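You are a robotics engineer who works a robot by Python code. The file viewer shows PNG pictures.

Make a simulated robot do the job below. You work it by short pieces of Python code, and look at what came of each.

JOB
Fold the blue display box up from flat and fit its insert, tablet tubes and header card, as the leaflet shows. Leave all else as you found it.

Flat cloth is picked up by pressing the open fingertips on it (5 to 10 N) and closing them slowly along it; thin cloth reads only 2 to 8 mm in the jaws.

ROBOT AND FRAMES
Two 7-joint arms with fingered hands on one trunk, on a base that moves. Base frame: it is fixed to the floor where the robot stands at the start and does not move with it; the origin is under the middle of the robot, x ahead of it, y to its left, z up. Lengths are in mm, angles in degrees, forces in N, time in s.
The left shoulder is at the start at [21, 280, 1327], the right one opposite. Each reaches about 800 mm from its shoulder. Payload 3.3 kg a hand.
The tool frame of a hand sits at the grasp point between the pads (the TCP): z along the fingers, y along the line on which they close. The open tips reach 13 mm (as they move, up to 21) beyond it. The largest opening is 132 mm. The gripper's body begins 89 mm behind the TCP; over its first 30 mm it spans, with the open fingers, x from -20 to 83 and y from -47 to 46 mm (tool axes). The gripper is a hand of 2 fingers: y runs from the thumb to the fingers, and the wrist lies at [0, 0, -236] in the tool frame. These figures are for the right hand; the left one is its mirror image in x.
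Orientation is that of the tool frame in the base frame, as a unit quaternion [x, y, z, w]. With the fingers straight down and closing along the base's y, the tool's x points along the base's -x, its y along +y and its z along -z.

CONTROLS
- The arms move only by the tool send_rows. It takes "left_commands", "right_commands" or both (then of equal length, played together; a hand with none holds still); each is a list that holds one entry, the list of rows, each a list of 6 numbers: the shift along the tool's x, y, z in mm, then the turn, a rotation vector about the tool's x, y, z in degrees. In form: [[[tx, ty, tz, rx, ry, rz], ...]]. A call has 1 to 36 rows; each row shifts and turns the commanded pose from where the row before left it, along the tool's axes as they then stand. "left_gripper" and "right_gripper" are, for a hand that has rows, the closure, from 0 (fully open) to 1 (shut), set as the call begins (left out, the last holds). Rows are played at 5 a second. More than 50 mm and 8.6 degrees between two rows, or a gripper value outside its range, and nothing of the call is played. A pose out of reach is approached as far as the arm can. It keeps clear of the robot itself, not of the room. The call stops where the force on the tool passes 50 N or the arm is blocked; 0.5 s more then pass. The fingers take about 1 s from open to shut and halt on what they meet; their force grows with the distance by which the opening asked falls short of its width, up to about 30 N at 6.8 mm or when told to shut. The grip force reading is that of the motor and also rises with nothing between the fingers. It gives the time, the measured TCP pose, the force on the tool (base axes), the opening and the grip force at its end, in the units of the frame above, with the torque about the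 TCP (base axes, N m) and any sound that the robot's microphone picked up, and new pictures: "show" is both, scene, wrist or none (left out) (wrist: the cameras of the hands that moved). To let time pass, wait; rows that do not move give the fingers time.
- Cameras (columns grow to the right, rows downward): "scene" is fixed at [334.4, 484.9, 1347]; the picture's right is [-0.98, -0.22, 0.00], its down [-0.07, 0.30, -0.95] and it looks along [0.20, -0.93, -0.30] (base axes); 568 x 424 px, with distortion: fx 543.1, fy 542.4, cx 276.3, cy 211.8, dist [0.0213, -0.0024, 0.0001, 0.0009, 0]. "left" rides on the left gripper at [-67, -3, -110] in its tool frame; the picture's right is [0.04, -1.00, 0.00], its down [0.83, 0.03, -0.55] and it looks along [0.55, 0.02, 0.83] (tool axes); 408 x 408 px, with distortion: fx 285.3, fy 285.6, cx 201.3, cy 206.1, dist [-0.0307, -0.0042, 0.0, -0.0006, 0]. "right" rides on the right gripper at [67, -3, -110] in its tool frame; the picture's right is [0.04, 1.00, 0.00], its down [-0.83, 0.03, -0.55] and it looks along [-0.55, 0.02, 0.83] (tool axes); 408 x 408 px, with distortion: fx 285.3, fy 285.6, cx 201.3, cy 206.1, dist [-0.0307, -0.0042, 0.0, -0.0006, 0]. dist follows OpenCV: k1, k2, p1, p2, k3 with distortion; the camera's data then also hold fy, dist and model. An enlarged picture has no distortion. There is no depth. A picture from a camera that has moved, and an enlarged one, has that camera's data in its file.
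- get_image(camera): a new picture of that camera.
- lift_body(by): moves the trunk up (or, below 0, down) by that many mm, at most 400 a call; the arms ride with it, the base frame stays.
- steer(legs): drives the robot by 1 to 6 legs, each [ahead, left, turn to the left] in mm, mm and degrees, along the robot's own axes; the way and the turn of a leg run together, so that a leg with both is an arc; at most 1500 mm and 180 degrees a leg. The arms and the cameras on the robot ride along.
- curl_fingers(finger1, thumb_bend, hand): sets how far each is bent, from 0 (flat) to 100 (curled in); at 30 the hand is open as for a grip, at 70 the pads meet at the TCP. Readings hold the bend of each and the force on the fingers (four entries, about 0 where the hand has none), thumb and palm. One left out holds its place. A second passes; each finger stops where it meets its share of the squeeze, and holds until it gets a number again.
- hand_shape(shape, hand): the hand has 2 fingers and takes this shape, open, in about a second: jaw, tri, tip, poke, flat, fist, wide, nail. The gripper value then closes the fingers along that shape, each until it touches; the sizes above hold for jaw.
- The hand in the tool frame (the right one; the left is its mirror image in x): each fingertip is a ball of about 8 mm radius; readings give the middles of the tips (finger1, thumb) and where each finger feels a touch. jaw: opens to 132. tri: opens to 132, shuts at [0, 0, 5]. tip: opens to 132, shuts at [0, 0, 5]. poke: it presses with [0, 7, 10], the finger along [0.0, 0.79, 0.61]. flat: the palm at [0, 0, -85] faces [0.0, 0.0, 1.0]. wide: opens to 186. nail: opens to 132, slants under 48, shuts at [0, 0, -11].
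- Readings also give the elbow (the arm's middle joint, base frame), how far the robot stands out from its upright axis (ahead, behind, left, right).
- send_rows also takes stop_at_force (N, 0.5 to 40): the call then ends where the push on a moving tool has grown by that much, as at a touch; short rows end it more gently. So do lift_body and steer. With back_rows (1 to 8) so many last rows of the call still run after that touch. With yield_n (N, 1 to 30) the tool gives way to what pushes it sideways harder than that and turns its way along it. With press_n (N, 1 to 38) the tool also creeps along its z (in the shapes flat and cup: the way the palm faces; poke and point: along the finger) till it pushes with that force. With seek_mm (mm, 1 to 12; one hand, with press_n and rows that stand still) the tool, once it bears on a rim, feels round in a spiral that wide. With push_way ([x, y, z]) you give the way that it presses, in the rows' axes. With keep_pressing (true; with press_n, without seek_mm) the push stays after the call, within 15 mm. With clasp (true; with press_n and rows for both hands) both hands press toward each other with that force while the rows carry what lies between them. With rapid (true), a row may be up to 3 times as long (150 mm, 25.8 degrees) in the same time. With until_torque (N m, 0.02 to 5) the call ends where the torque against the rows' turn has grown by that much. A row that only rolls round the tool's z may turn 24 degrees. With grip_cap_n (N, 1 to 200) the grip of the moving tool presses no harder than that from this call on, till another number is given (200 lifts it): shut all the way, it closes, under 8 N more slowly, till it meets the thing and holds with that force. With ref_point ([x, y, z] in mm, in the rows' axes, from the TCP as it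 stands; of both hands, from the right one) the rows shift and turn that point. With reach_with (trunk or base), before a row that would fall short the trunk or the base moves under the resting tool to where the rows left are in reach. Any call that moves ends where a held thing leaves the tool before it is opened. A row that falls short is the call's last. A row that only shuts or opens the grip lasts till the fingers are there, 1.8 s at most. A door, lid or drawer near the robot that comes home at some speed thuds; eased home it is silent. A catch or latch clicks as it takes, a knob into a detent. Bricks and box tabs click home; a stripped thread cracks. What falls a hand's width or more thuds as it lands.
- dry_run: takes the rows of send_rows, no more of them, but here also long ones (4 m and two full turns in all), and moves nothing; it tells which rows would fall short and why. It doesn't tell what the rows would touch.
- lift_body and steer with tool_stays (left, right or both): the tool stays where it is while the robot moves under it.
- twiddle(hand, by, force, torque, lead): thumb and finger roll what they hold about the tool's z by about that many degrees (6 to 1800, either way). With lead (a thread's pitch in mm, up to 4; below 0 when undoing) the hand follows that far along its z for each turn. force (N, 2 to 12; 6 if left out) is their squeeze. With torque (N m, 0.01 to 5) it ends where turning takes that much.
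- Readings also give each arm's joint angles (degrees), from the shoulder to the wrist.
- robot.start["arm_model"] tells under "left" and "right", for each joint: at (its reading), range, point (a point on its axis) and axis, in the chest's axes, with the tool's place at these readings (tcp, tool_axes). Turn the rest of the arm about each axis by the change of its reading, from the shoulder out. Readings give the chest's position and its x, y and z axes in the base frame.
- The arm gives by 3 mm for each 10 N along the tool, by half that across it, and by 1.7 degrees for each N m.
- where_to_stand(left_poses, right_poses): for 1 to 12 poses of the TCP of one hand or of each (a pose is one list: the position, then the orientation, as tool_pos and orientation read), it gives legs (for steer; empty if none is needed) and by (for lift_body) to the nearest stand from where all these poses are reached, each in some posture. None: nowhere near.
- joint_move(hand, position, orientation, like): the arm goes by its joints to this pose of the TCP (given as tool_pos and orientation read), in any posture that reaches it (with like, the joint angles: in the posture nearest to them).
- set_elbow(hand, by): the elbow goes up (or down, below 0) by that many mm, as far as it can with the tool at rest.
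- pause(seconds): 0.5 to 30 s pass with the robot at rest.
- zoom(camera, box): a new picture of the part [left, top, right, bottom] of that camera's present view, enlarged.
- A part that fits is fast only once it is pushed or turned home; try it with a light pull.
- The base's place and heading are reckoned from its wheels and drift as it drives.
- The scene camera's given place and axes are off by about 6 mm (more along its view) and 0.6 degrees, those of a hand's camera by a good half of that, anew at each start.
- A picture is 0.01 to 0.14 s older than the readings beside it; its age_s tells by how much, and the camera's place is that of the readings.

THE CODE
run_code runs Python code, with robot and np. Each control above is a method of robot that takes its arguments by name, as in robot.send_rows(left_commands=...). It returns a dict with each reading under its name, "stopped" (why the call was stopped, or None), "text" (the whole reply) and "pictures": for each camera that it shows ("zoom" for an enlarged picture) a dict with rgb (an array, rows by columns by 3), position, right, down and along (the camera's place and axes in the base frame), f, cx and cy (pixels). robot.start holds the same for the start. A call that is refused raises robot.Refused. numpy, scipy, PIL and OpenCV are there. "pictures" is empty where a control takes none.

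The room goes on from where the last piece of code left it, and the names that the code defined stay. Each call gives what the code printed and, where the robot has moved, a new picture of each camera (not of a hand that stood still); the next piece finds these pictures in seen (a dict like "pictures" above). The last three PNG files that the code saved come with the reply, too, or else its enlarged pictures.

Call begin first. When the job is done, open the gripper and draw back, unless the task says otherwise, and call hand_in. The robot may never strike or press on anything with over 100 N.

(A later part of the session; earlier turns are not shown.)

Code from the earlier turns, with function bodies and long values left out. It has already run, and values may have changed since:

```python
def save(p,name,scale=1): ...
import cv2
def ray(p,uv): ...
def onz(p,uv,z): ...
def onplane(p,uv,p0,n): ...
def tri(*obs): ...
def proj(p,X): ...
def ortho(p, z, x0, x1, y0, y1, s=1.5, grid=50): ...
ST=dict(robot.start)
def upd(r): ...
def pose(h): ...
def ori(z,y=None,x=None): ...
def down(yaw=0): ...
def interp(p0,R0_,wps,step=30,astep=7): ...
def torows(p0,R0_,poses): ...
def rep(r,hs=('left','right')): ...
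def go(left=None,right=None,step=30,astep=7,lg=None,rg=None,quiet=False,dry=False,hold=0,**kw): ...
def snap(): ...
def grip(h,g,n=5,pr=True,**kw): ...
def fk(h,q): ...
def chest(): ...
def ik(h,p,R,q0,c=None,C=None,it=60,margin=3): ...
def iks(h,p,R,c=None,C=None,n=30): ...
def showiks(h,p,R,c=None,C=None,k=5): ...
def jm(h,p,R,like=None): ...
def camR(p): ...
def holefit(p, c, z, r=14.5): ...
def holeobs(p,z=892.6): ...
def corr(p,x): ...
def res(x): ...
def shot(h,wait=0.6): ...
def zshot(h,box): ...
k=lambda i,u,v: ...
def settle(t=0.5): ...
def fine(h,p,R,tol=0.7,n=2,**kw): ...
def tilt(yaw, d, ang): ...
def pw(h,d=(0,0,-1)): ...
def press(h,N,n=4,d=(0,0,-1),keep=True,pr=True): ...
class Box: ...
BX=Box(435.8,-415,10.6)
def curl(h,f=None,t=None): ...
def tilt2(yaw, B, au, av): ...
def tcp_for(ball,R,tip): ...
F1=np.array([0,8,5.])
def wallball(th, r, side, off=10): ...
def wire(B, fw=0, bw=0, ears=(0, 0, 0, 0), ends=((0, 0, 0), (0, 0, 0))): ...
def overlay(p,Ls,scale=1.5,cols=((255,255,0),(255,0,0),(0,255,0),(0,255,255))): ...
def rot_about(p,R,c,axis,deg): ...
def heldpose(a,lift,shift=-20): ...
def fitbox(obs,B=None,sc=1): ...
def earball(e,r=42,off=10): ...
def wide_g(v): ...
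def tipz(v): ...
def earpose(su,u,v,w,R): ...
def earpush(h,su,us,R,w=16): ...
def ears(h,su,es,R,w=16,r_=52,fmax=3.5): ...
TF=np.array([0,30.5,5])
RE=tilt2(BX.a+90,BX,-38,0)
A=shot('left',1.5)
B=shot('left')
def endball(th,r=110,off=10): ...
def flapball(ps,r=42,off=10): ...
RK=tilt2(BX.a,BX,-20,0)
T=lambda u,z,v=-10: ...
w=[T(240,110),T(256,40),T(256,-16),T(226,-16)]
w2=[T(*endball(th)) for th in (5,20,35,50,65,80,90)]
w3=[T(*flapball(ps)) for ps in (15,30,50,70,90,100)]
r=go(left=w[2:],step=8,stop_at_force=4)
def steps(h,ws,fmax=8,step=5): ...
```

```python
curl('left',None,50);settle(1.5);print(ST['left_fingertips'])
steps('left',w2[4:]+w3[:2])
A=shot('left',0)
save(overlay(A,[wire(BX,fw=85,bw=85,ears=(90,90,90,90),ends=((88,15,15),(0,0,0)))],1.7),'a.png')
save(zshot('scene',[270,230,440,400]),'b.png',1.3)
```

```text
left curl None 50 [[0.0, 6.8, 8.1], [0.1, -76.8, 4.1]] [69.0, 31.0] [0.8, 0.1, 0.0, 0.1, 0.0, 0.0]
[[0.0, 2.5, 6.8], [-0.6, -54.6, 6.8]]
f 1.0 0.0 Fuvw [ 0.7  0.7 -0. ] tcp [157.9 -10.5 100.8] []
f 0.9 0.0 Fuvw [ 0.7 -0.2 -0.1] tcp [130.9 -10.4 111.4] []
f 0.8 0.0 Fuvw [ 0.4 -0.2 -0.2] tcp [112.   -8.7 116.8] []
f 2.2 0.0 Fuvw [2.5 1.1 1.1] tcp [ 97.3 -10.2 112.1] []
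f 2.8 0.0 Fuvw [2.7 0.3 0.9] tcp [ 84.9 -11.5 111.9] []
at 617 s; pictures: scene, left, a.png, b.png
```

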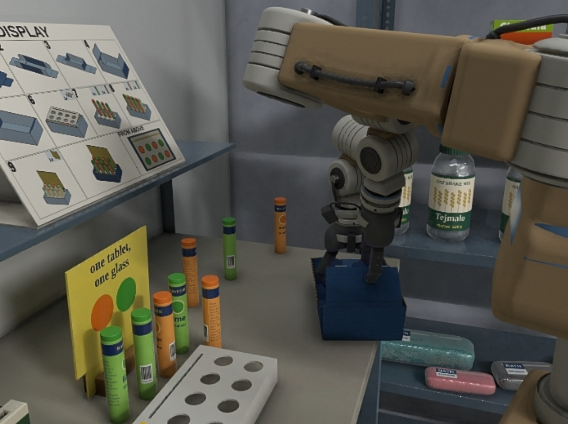

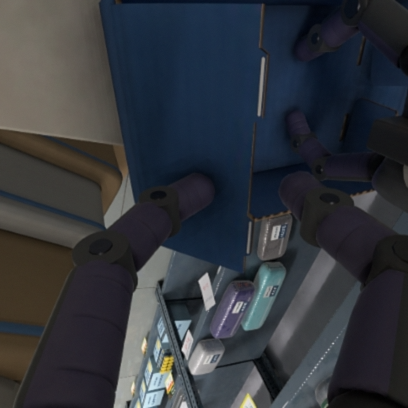

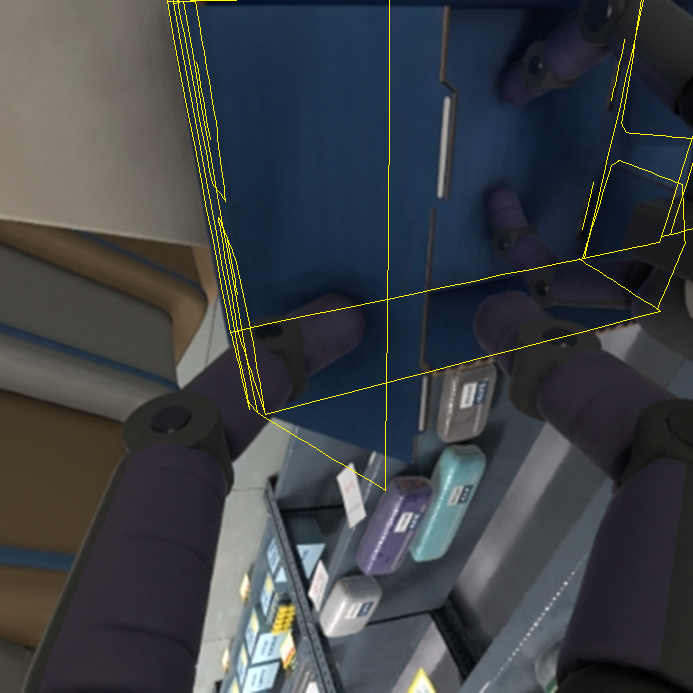

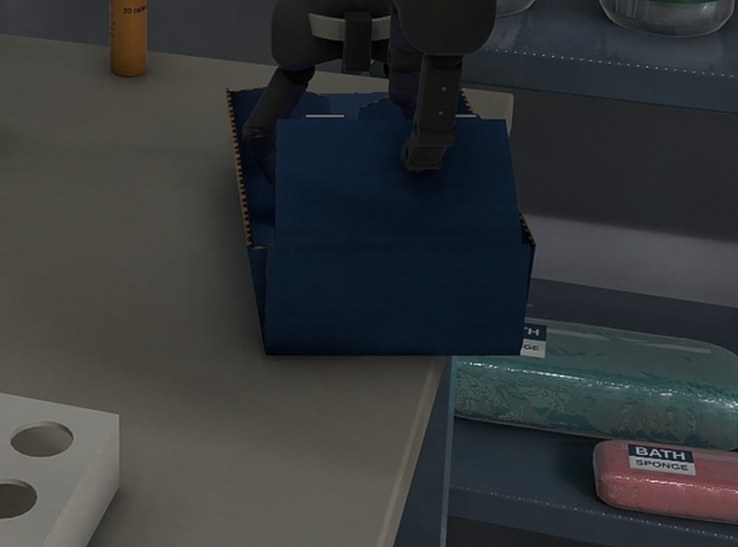

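```python
steps('left',[T(*flapball(ps,40)) for ps in (50,70,88,102)])
A=shot('left',0.5);B=shot('right',0)
save(np.hstack([overlay(A,[wire(BX,fw=85,bw=85,ears=(90,90,90,90),ends=((90,70,35),(0,0,0)))],1.7),overlay(B,[],1.7)]),'a.png')
save(zshot('scene',[270,230,440,400]),'b.png',1.3)
```

```text
f 1.9 0.0 Fuvw [1.8 0.4 1.6] tcp [ 74.1 -10.1 103.3] []
f 1.8 0.1 Fuvw [0.8 0.4 2. ] tcp [ 64.  -10.   93.1] []
f 1.7 0.0 Fuvw [0.9 0.3 2.3] tcp [58.6 -9.1 78.5] []
f 1.8 0.1 Fuvw [ 0.4 -0.4  1.2] tcp [ 57.5 -10.4  73.2] []
at 622 s; pictures: scene, left, a.png, b.png
```

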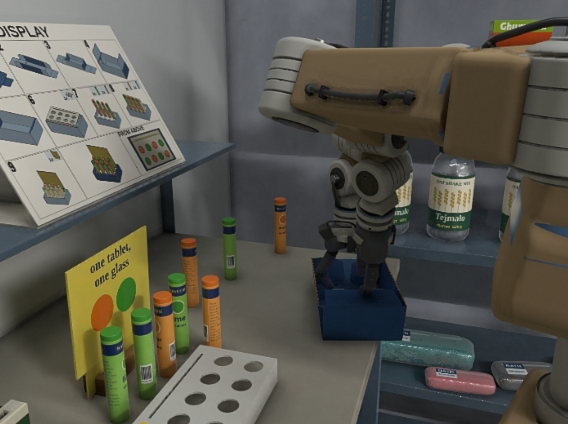

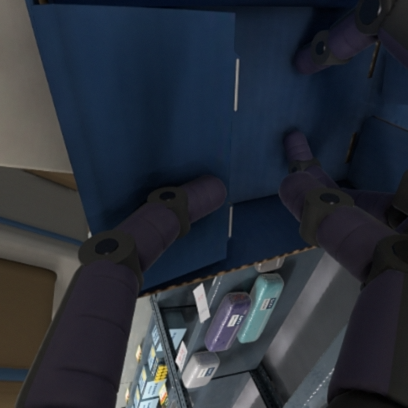

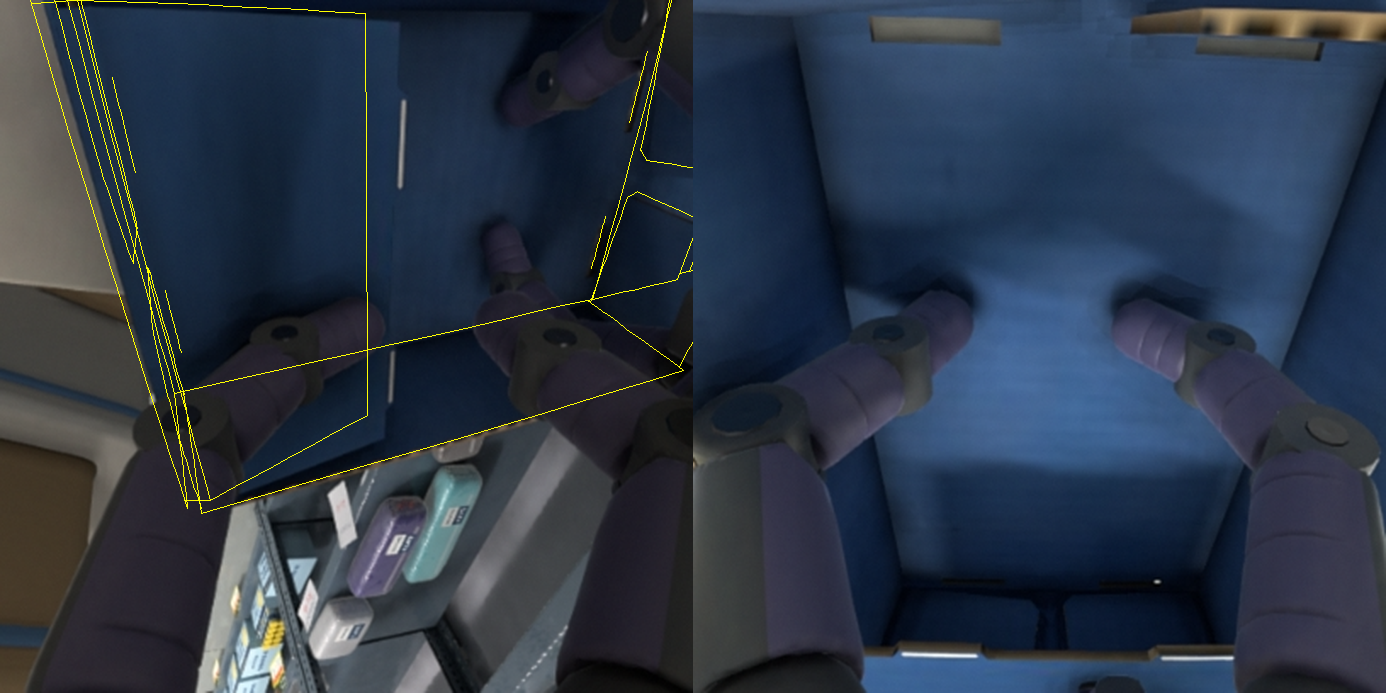

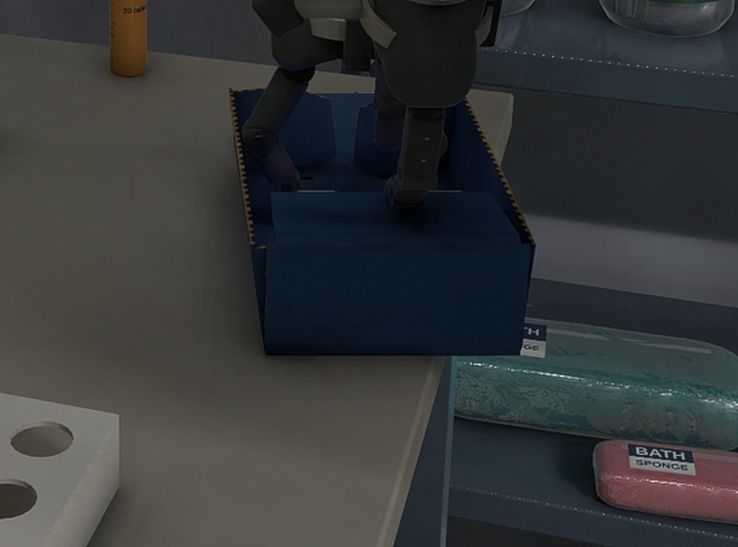

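```python
print(ST['left_fingertips'])
r=go(left=[T(*flapball(ps,42)) for ps in (80,55,30,5)]+[T(135,122),T(160,150)],step=6,quiet=True)
r=upd(robot.hand_shape(shape='jaw',hand='left'));grip('left',0.6,4)
A=shot('left',0.5)
save(overlay(A,[wire(BX,fw=85,bw=85,ears=(90,90,90,90),ends=((62,40,10),(0,0,0)))],2),'a.png')
```

```text
[[0.5, -1.1, 5.1], [-0.5, -41.4, 4.5]]
left 0.6 t 631.6 [[0.1, 33.4, 5.1], [-0.1, -35.3, 5.0]] [54.0, 54.0] 52.7 0.0 [0.0, 0.0, 0.0, 0.0, 0.0, 0.1] None
at 632 s; pictures: scene, left, a.png
```

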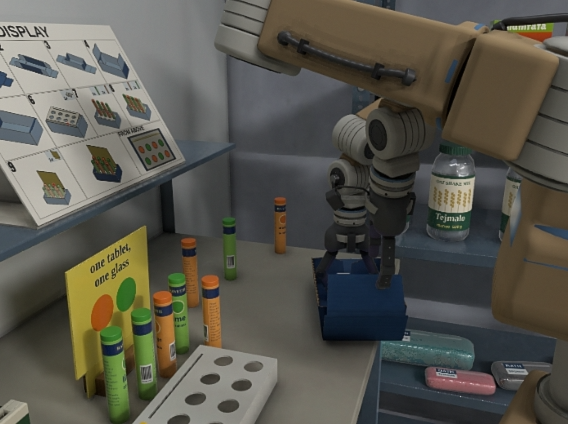

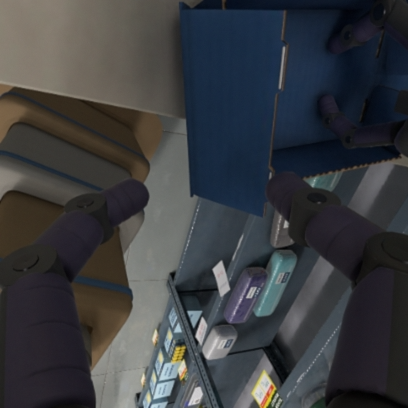

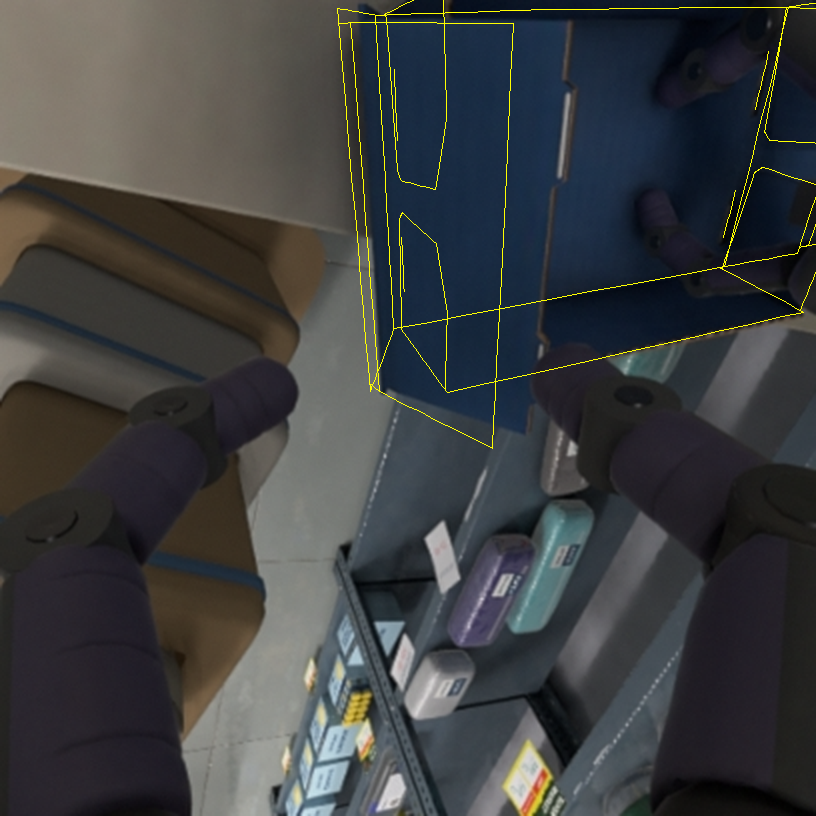

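```python
grip('left',0.71,4)
RK=tilt2(BX.a,BX,-12,0);TT=np.array([0,-27.3,5])
T=lambda u,z,v=0:(tcp_for(BX(u,v,z),RK,TT),RK)
w=[T(140,140),T(130,106)]
w2=[T(*flapball(ps,38)) for ps in (20,45,70,90,105,120,130)]
r=go(left=w+w2+[T(92,25)],dry=True)
r=go(left=w,step=10,quiet=True)
steps('left',w2)
A=shot('left',0.5);B=shot('right',0)
save(np.hstack([overlay(A,[wire(BX,fw=85,bw=85,ears=(90,90,90,90),ends=((90,85,50),(0,0,0)))],1.7),overlay(B,[],1.7)]),'a.png')
```

```text
left 0.71 t 633.5 [[0.4, 26.6, 5.4], [-0.1, -26.9, 4.4]] [58.0, 58.0] 38.7 0.0 [0.0, 0.0, 0.0, 0.0, 0.1, 0.0] None
every row is in reach
left fingertips at the last pose, as now bent (base frame): [[365.0, -311.0, 868.0], [377.0, -363.0, 879.0]]
f 0.1 0.2 Fuvw [0.5 0.1 0.3] tcp [128.4  -1.3 102.4] []
f 0.0 0.7 Fuvw [ 0.4 -0.   0.4] tcp [111.7   0.3  95.1] []
f 0.0 1.3 Fuvw [ 0.6 -0.2  1.2] tcp [99.2  0.3 83.6] []
f 0.0 1.7 Fuvw [ 0.5 -0.3  1.4] tcp [94.3 -1.5 70.2] []
f 0.0 2.2 Fuvw [ 0.1 -1.2  2.4] tcp [93.3  0.4 61.7] []
f 0.0 2.6 Fuvw [0.5 0.4 3.4] tcp [92.1 -0.7 51.2] []
f 0.0 3.2 Fuvw [-0.7 -0.8  3.6] tcp [96.3 -0.8 46. ] []
at 647 s; pictures: scene, left, a.png
```

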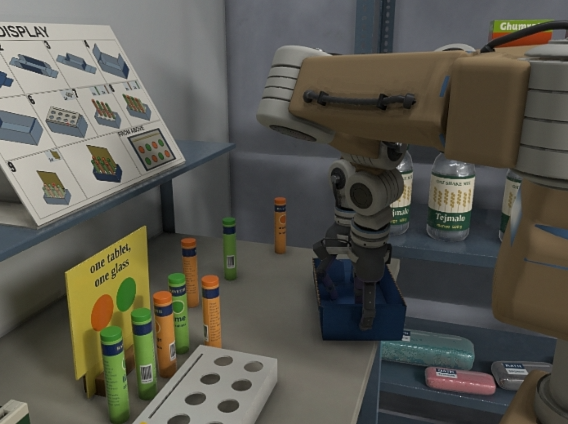

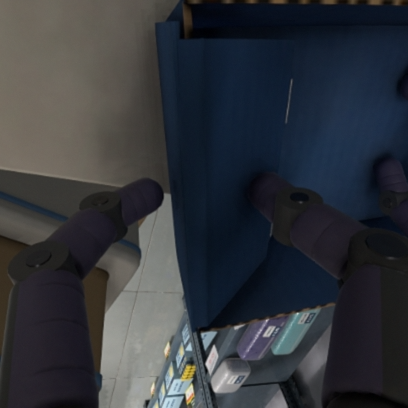

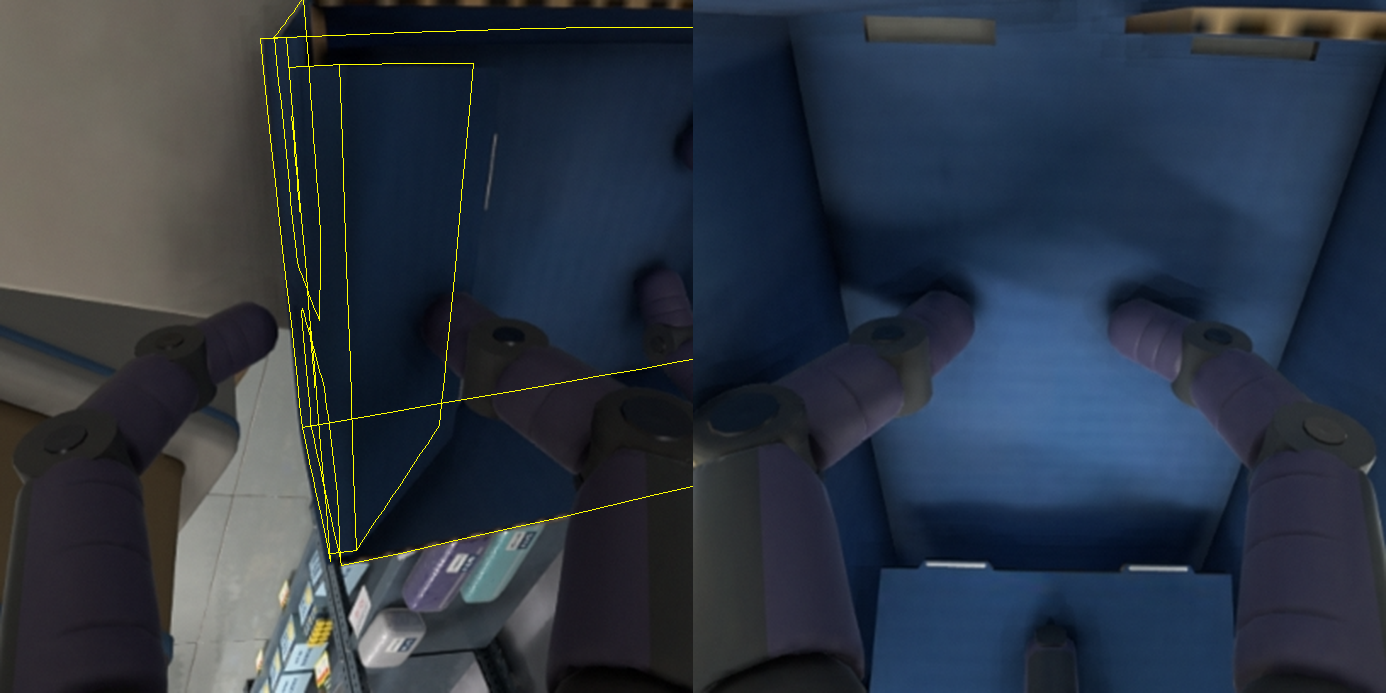

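```python
def pinchstep(h,s,u,w_,R,cap=15,n=4):
    g=min(1,1-(2*s-16)/132)
    r=go(**{h:[(BX(u,0,w_),R)],h[0]+'g':g},step=2.5,hold=n,quiet=True,grip_cap_n=cap)
    ff=r[h+'_finger forces'];F=np.array(r.get(h+'_mean force',r[h+'_force']));p,R_=pose(h)
    print(s,'w',r[h+'_grip_width'],'tips',[BX.inv(p+R_.apply(t)) for t in r[h+'_fingertips']],'f',ff[0],ff[4],'Fuvw',np.array([F@BX.u,F@BX.v,F[2]]),[l for l in r['text'].split('\n') if 'sound' in l.lower() or 'click' in l.lower()])
    return r
pinchstep('left',22,97.5,37,RK)
pinchstep('left',18,101,32,tilt2(BX.a,BX,-9,0))
A=shot('left',0.5);B=shot('right',0)
save(np.hstack([overlay(A,[],1.7),overlay(B,[],1.7)]),'a.png')
```

```text
22 w 25.8 tips [array([116.6,   0.5,  27. ]), array([77.1, -0.6, 35.4])] f 0.7 1.9 Fuvw [ 0.9 -0.5  3.5] []
18 w 20.5 tips [array([117.6,   1.2,  25.8]), array([86.2,  1.1, 31.2])] f 1.9 2.0 Fuvw [ 0.  -0.5  2.1] []
at 651 s; pictures: scene, left, a.png
```

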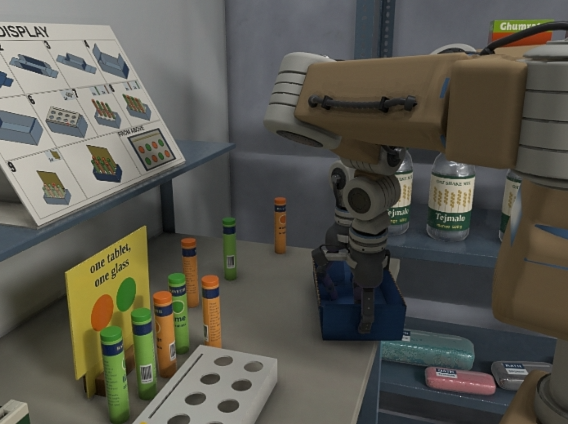

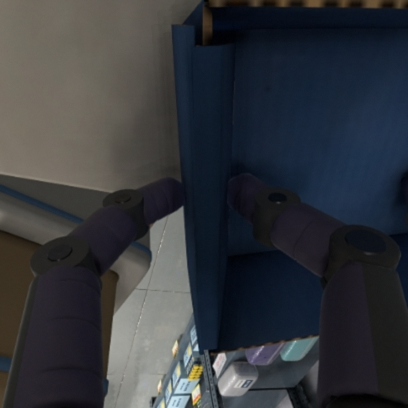

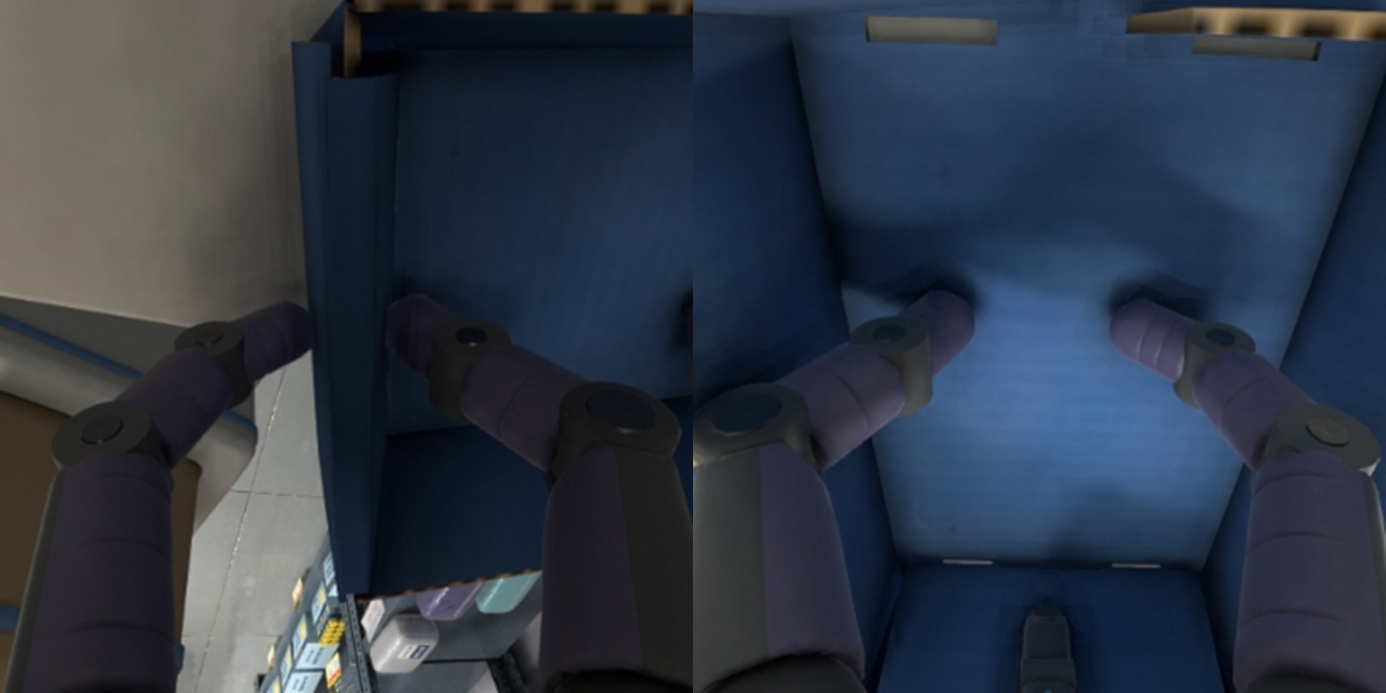

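```python
RK2=tilt2(BX.a,BX,-4,0)
pinchstep('left',14,104,29,RK2,cap=10)
r=pinchstep('left',9,105,29,RK2,cap=15,n=8)
print(r['text'])
A=shot('left',0.5);z=zshot('right',[110,290,310,400])
save(np.hstack([overlay(A,[],1.5),cv2.resize(z['rgb'],(612,612))]),'a.png')
```

```text
14 w 19.1 tips [array([114.1,  -1. ,  25. ]), array([84.5, -0.1, 26.8])] f 7.2 12.2 Fuvw [-3.3  2.3  6.3] []
9 w 18.3 tips [array([115.3,   2. ,  24.8]), array([86.4,  1.5, 26.1])] f 9.6 19.2 Fuvw [-7.7  3.1  7.8] []
t: 654.4
left_tool_pos: [376.2, -351.5, 882.4]
left_orientation: [-0.116, 0.993, -0.038, 0.007]
left_force: [5.3, -6.4, 7.4]
left_mean force: [4.77, -6.8, 7.85]
left_wrist_torque: [-0.14, -0.04, -0.03]
left_grip_width: 18.3
left_finger_force: 15.0
left_shape: jaw
left_bend: [68.0, 64.0]
left_finger forces: [9.6, 0.0, 0.1, 0.0, 19.2, 0.0]
left_fingertips: [[-0.7, 12.6, 3.3], [-0.3, -16.3, 4.3]]
left_touch: [[0.1, 7.1, 4.0], [0.3, -11.2, 4.9]]
left_joint angles: [89.5, -14.1, -115.9, 77.9, -61.4, 0.9, -48.2]
left_elbow: [417.0, -151.3, 1273.3]
right_tool_pos: [411.7, -486.0, 866.1]
right_orientation: [0.777, -0.629, 0.002, 0.002]
right_force: [-2.4, 1.3, 17.9]
right_mean force: [-2.55, 0.91, 18.34]
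right_still pressing with: 18
right_wrist_torque: [0.02, -0.04, 0.03]
right_grip_width: 36.3
right_finger_force: 0.0
right_shape: jaw
right_bend: [59.0, 59.0]
right_finger forces: [15.2, 0.0, 0.1, 0.0, 11.2, 0.0]
right_fingertips: [[0.1, 25.7, 5.0], [0.2, -27.1, 4.5]]
right_touch: [[-1.3, 24.9, 13.6], [0.0, -62.8, -43.4]]
right_joint angles: [90.5, -0.6, -125.7, 67.1, -56.6, 12.9, -55.4]
right_elbow: [246.1, -555.3, 1272.2]
left joints allow a turn about the tool's z of: [40.0, -230.0]
trunk travel left (down, up): [-573.0, 188.0]
robot x, y, heading: [72.0, -192.8, -25.2]
stands out: [499.0, 302.0, 342.0, 344.0]
chest position: [75.7, -196.5, 1290.4]
chest axes: [[0.9053, -0.4245, -0.0108], [0.4246, 0.9054, 0.0008], [0.0094, -0.0053, 0.9999]]
at 655 s; pictures: scene, left, a.png
```

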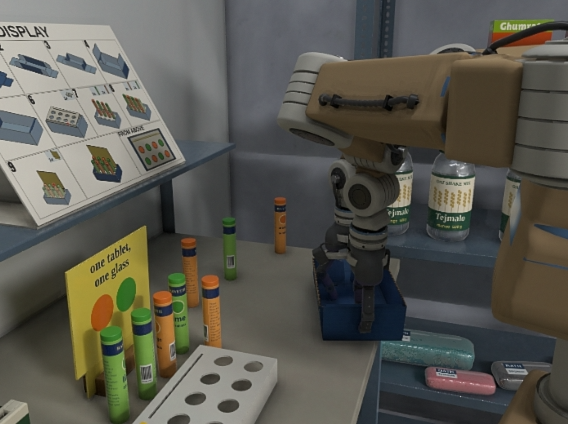

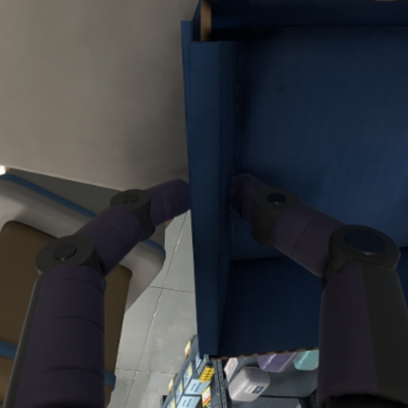

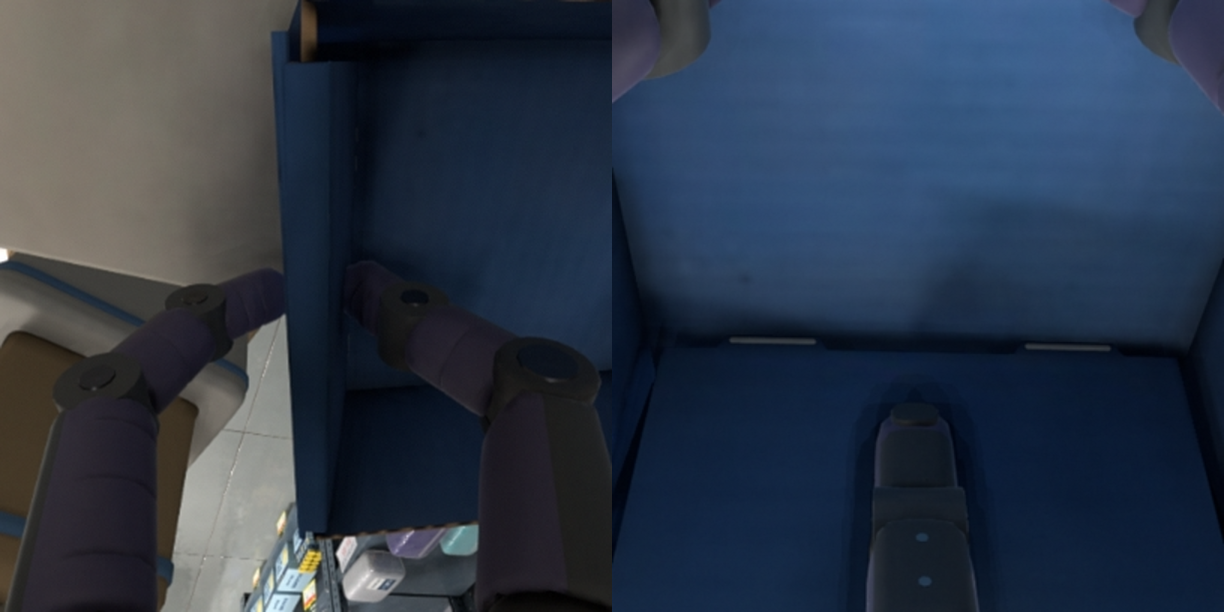

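```python
r=pinchstep('left',8,102.5,31.5,RK2,cap=22,n=6)
r=pinchstep('left',8,102.5,31.5,RK2,cap=30,n=8)
z=zshot('right',[110,290,310,400]);save(z,'a.png',1.5)
```

```text
8 w 16.3 tips [array([115.4,   0. ,  26.2]), array([89.7, -0.8, 26.9])] f 13.0 20.2 Fuvw [-6.9  2.8  0.6] []
8 w 13.7 tips [array([114. ,  -1.4,  26.2]), array([95.6, -1.2, 27.9])] f 21.8 25.0 Fuvw [-3.   1.6 -0.8] []
at 659 s; pictures: scene, left, a.png
```

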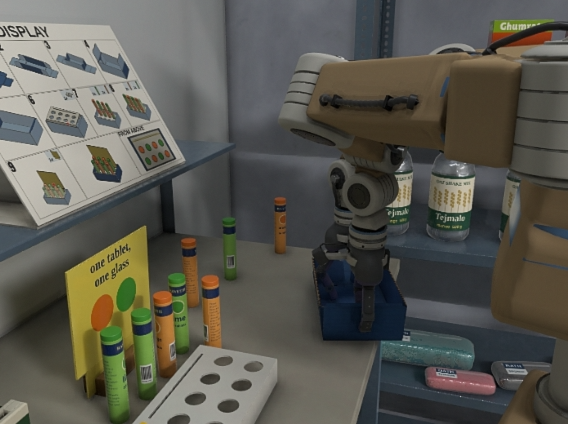

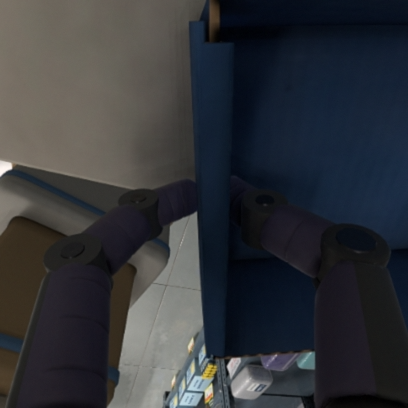

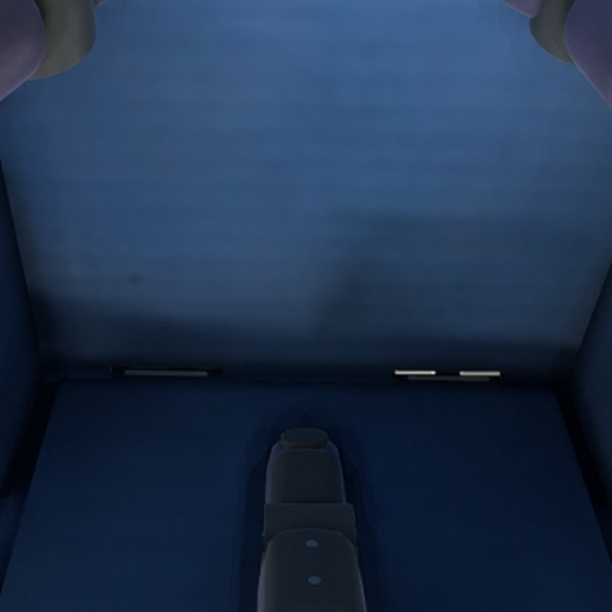

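```python
KNOWN=('t:','left_','right_','trunk travel','robot x','stands out','chest','at ','left joints allow','right joints allow','stopped in row')
def upd(r):
    for k,v in r.items():
        if k not in('pictures',): ST[k]=v
    ex=[l for l in r['text'].split('\n') if l.strip() and not l.startswith(KNOWN)]
    if ex and 'taken' not in r: print('  >>',' | '.join(ex))
    return r
def rep(r,hs=('left','right')):
    s='t=%.1f stop=%s'%(r.get('t',0),(r.get('stopped') or '')[:90])
    for h in hs:
        if h+'_tool_pos' in r:
            p,R=pose(h);M=R.as_matrix()
            s+=' | %s p=%s z=%s F=%s w=%.1f J=%s elb=%s'%(h,p,np.round(M[:,2],2).tolist(),r.get(h+'_force'),r.get(h+'_grip_width',-1),[int(round(a)) for a in r.get(h+'_joint angles',[])],[int(a) for a in r.get(h+'_elbow',[])])
    print(s)
print(r['text'][-600:])
settle(1)
grip('left',0.85,5);grip('left',0.72,5)
settle(2)
z=zshot('right',[110,290,310,400]);A=shot('left',0)
save(np.hstack([overlay(A,[],1.5),cv2.resize(z['rgb'],(612,612))]),'a.png')
```

```text
8.0]
right_finger forces: [18.3, 0.0, 0.0, 0.1, 10.0, 0.0]
right_fingertips: [[0.5, 26.4, 4.5], [0.2, -27.1, 4.5]]
right_touch: [[-0.7, 26.8, 14.2], [-0.6, -62.2, -43.7]]
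right_joint angles: [90.6, -0.7, -125.7, 67.0, -56.7, 13.0, -55.5]
right_elbow: [246.7, -554.6, 1273.9]
left joints allow a turn about the tool's z of: [40.0, -230.0]
trunk travel left (down, up): [-573.0, 188.0]
robot x, y, heading: [72.0, -192.8, -25.2]
stands out: [499.0, 302.0, 343.0, 344.0]
chest position: [76.8, -195.3, 1290.3]
chest axes: [[0.9053, -0.4245, -0.0111], [0.4246, 0.9054, 0.0005], [0.0099, -0.0052, 0.9999]]
left 0.85 t 661.9 [[0.4, 11.1, 2.8], [-0.6, -14.5, 2.0]] [69.0, 64.0] 19.2 0.0 [0.2, 0.1, 0.0, 0.0, 0.8, 0.0] None
left 0.72 t 663.6 [[-0.3, 25.8, 5.0], [0.1, -26.5, 4.7]] [59.0, 58.0] 37.0 0.1 [0.1, 0.1, 0.0, 0.0, 0.0, 0.0] None
at 666 s; pictures: scene, left, a.png
```

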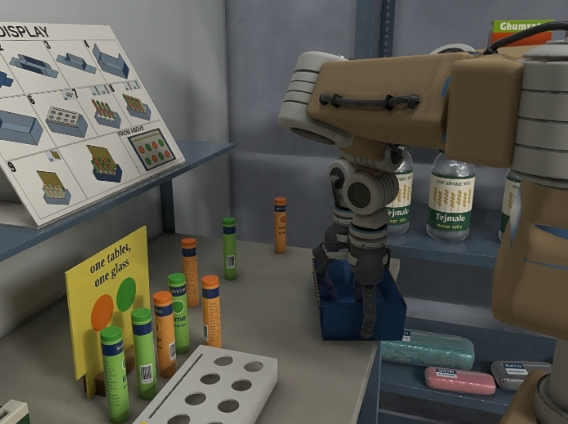

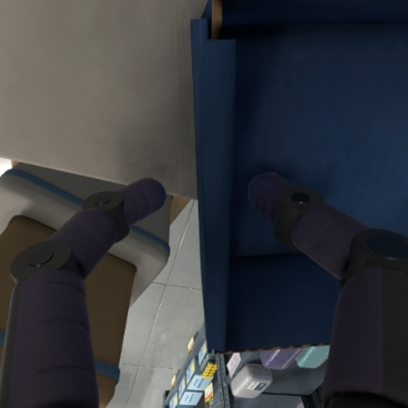

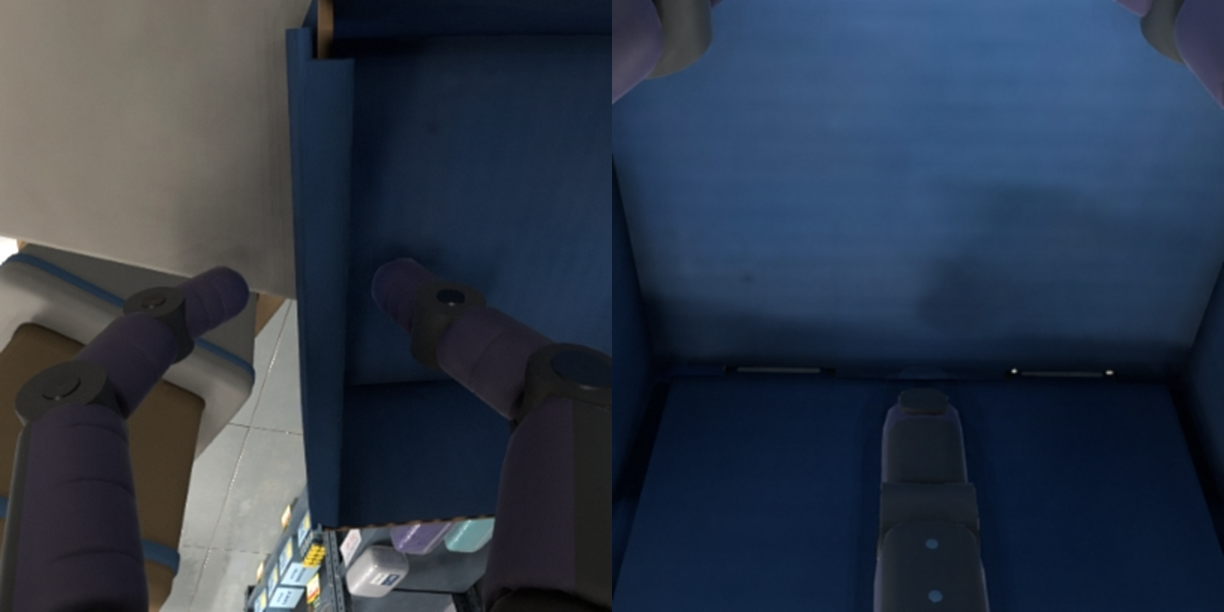

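```python
print(r['text'][:500]);print([k for k in r.keys() if not k.startswith(('left_','right_'))])
p0,R0_=pose('left')
r=go(left=[(p0+[0,0,70],R0_),(BX(190,0,150),down(BX.a+50)),(BX(190,0,140),down(BX.a+90))],step=15)
p0,R0_=pose('right')
r=go(right=[(p0+[0,0,12],R0_)],step=6)
r=go(right=[(BX(10,0,30),R0_)],step=10,rg=0.75)
P=shot('right');c=proj(P,BX(101,0,5))[0];print(c)
z=zshot('right',[c[0]-130,c[1]-70,c[0]+130,min(408,c[1]+110)]);save(z['rgb'][::-1,::-1].copy(),'a.png',2.2)
```

```text
t: 658.7
left_tool_pos: [373.8, -350.0, 883.0]
left_orientation: [-0.117, 0.993, -0.029, 0.001]
left_force: [1.6, -2.5, -0.9]
left_mean force: [2.23, -2.6, -0.75]
left_wrist_torque: [0.0, 0.0, 0.01]
left_grip_width: 13.7
left_finger_force: 30.0
left_shape: jaw
left_bend: [71.0, 66.0]
left_finger forces: [21.8, 0.1, 0.0, 0.0, 25.0, 0.1]
left_fingertips: [[0.6, 9.2, 3.0], [0.4, -9.3, 2.3]]
left_touch: [[0.9, 3.9, 2.9], [0.2, -5.0, 1.6]]
left_joint angles: [89.4, -14.5, -116.0, 76.9, -62.0, 2.4, -4
['stopped', 'text', 't', "left joints allow a turn about the tool's z of", 'trunk travel left (down, up)', 'robot x, y, heading', 'stands out', 'chest position', 'chest axes', 'pictures']
t=669.9 stop= | left p=[ 356.3 -266.9  991.4] z=[0.0, -0.0, -1.0] F=[0.7, -0.3, 0.5] w=37.0 J=[106, -1, -106, 110, -70, 9, 59] elb=[448, -95, 1364]
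t=670.8 stop= | right p=[ 411.9 -485.8  871.7] z=[-0.01, -0.01, -1.0] F=[0.0, 0.4, 0.8] w=35.7 J=[91, 0, -126, 68, -57, 13, -55] elb=[247, -558, 1281]
t=672.4 stop= | right p=[ 396.5 -440.8  885.5] z=[-0.0, -0.0, -1.0] F=[-0.2, 0.7, 0.4] w=30.1 J=[93, -2, -121, 76, -60, 9, -47] elb=[249, -547, 1289]
[202.2 286.6]
at 673 s; pictures: scene, right, left, a.png
```

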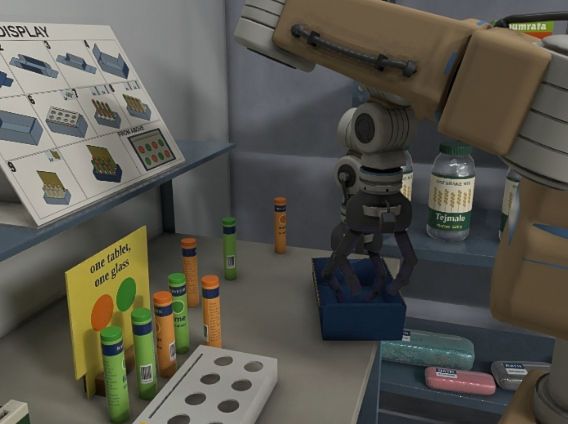

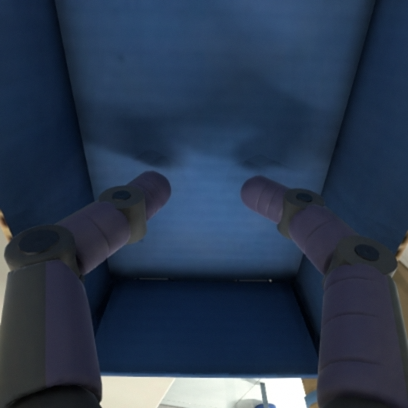

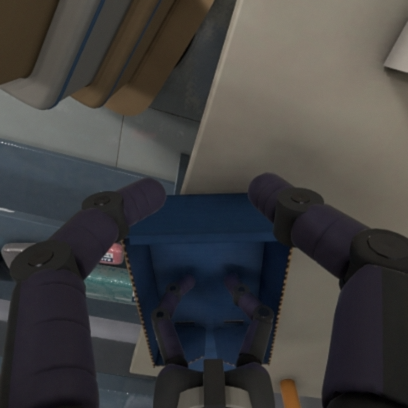

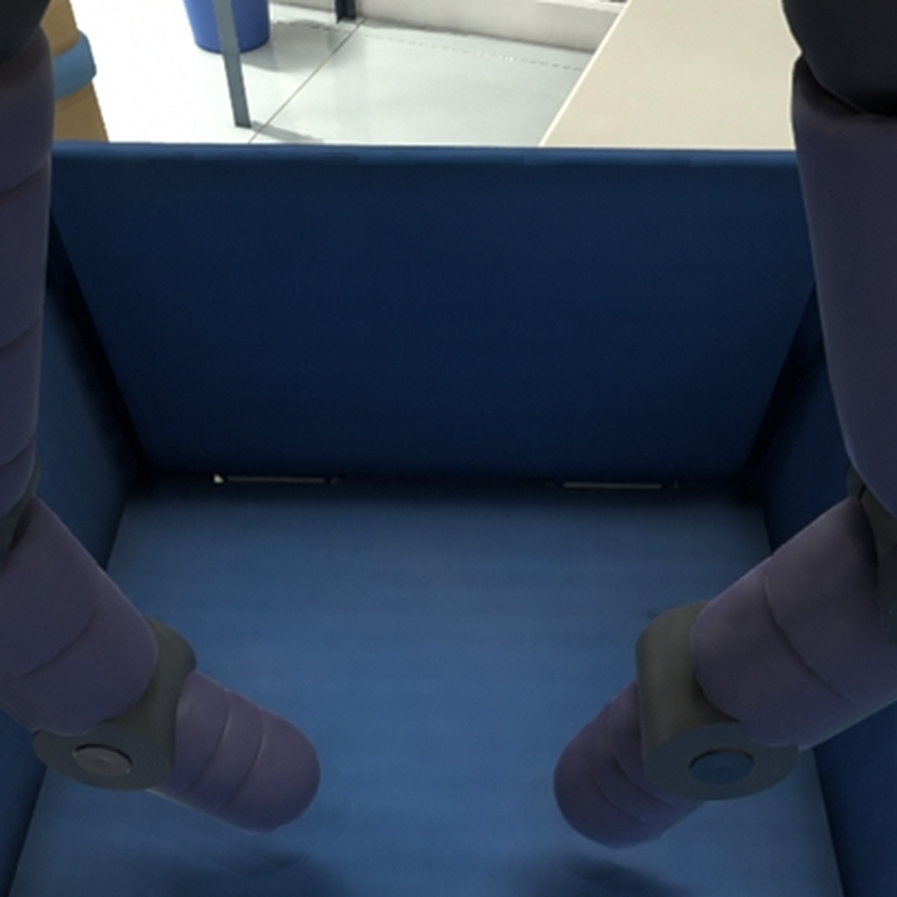

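```python
p0,R0_=pose('right')
r=go(right=[(BX(-40,0,40),R0_)],step=10,quiet=True)
grip('left',0.9,4,pr=False)
RT=tilt2(BX.a+90,BX,-8,0)
r=go(left=[(BX(106,22,95),RT)],step=15)
r=go(left=[(BX(105,22,66),RT)],step=2.5,stop_at_force=3);print(BX.inv(pose('left')[0]))
r=press('left',12,keep=False,n=6);print(BX.inv(pose('left')[0]),r['left_finger forces'])
z=zshot('right',[110,250,310,400]);save(z['rgb'][::-1,::-1].copy(),'a.png',1.8)
p0,R0_=pose('left');r=go(left=[(p0+[0,0,30],R0_),((400,-150,1010),down(100))],step=20)
```

```text
t=678.1 stop= | left p=[ 397. -344.  949.] z=[0.03, -0.14, -0.99] F=[-0.2, 0.8, 0.1] w=12.6 J=[99, -6, -112, 90, -62, 3, 46] elb=[446, -119, 1325]
  >> heard: click, click
t=680.3 stop=stopped in row 9 (left hand): the force on the tool changed by as much as was asked; the c | left p=[ 396.8 -346.5  930.4] z=[0.03, -0.14, -0.99] F=[0.2, 0.0, 0.9] w=12.8 J=[97, -7, -113, 89, -61, 1, 45] elb=[443, -124, 1312]
[103.   22.4  77.1]
t=681.9 stop= | left p=[ 397.  -347.   929.9] z=[0.03, -0.14, -0.99] F=[0.4, 1.4, 12.9] w=13.2 J=[97, -7, -113, 88, -61, 1, 45] elb=[443, -125, 1311]
[102.5  22.5  76.6] [3.1, 0.0, 0.1, 0.0, 9.6, 0.0]
t=685.7 stop= | left p=[ 399.7 -148.5 1008.4] z=[-0.0, 0.0, -1.0] F=[0.1, -1.1, 0.0] w=13.6 J=[110, 23, -108, 132, -70, 7, 52] elb=[486, 20, 1378]
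at 686 s; pictures: scene, right, left, a.png
```

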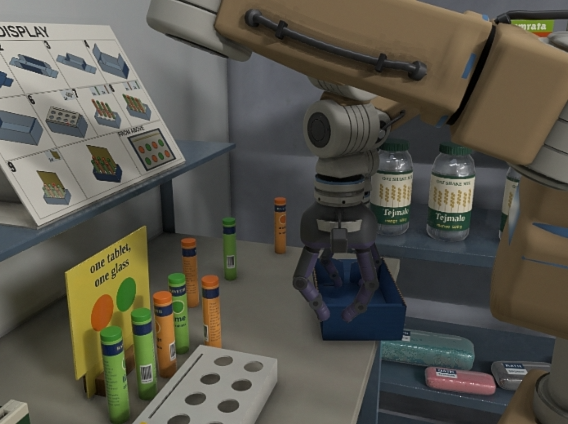

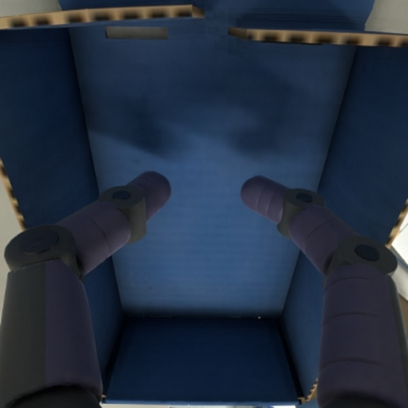

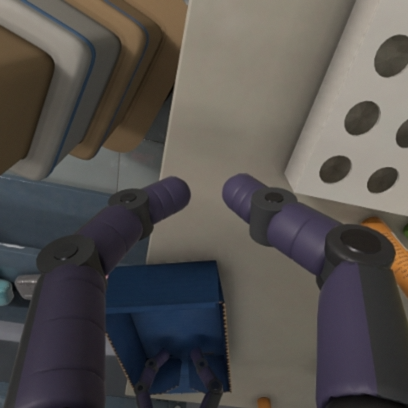

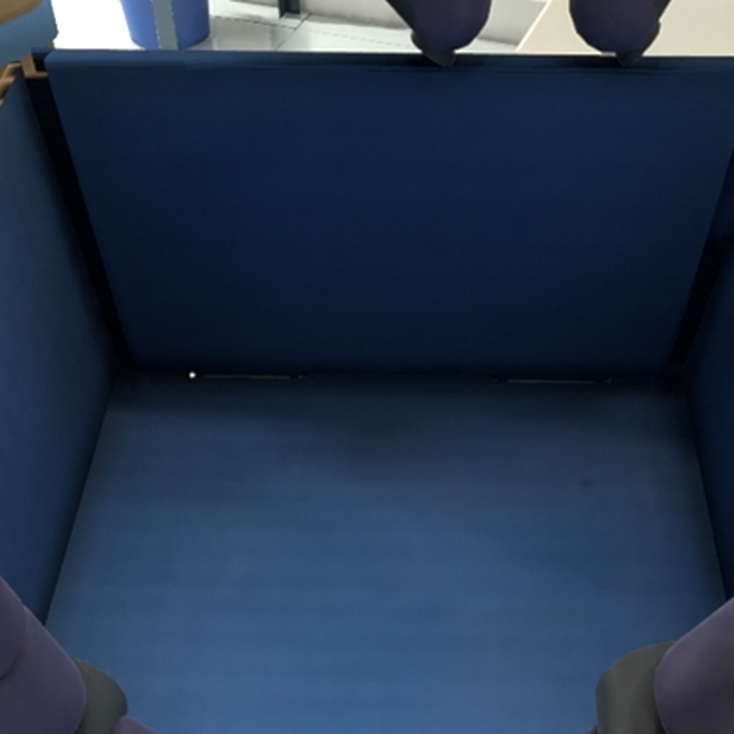

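```python
PC=np.array([400,-451,868.5])
r=go(right=[(BX(0,0,35),down(103)),(BX(0,0,35),down(193.4))],astep=7,step=10)
grip('right',0,5,pr=False)
r=go(right=[(PC,down(193.4))],step=8,stop_at_force=3,quiet=True)
print(fine('right',PC,down(193.4)))
r=go(right=[(PC,down(140)),(PC+[6,0,0],down(95))],astep=3,stop_at_force=4)
a=shot('scene')['rgb'];A=shot('right',0)
r=go(right=[(PC+[8,0,0],down(40))],astep=3,stop_at_force=4)
B=shot('right')
save(np.hstack([a[:408,160:568],A['rgb'],B['rgb']]),'a.png')
```

```text
t=690.4 stop= | right p=[ 398.5 -453.1  888.5] z=[-0.0, 0.0, -1.0] F=[-0.8, -0.6, -0.2] w=30.2 J=[95, -2, -126, 77, -55, 13, -137] elb=[248, -551, 1302]
[ 400.3 -449.8  871. ]
t=703.3 stop= | right p=[ 407.2 -450.3  866.2] z=[-0.01, 0.0, -1.0] F=[0.0, -0.7, -0.1] w=131.0 J=[82, 0, -107, 64, -71, 0, -55] elb=[244, -551, 1242]
t=708.2 stop= | right p=[ 406.8 -452.3  868.2] z=[0.01, -0.0, -1.0] F=[0.5, 0.5, -0.7] w=131.0 J=[81, 1, -103, 65, -73, -4, -1] elb=[238, -555, 1236]
at 709 s; pictures: scene, right, a.png
```

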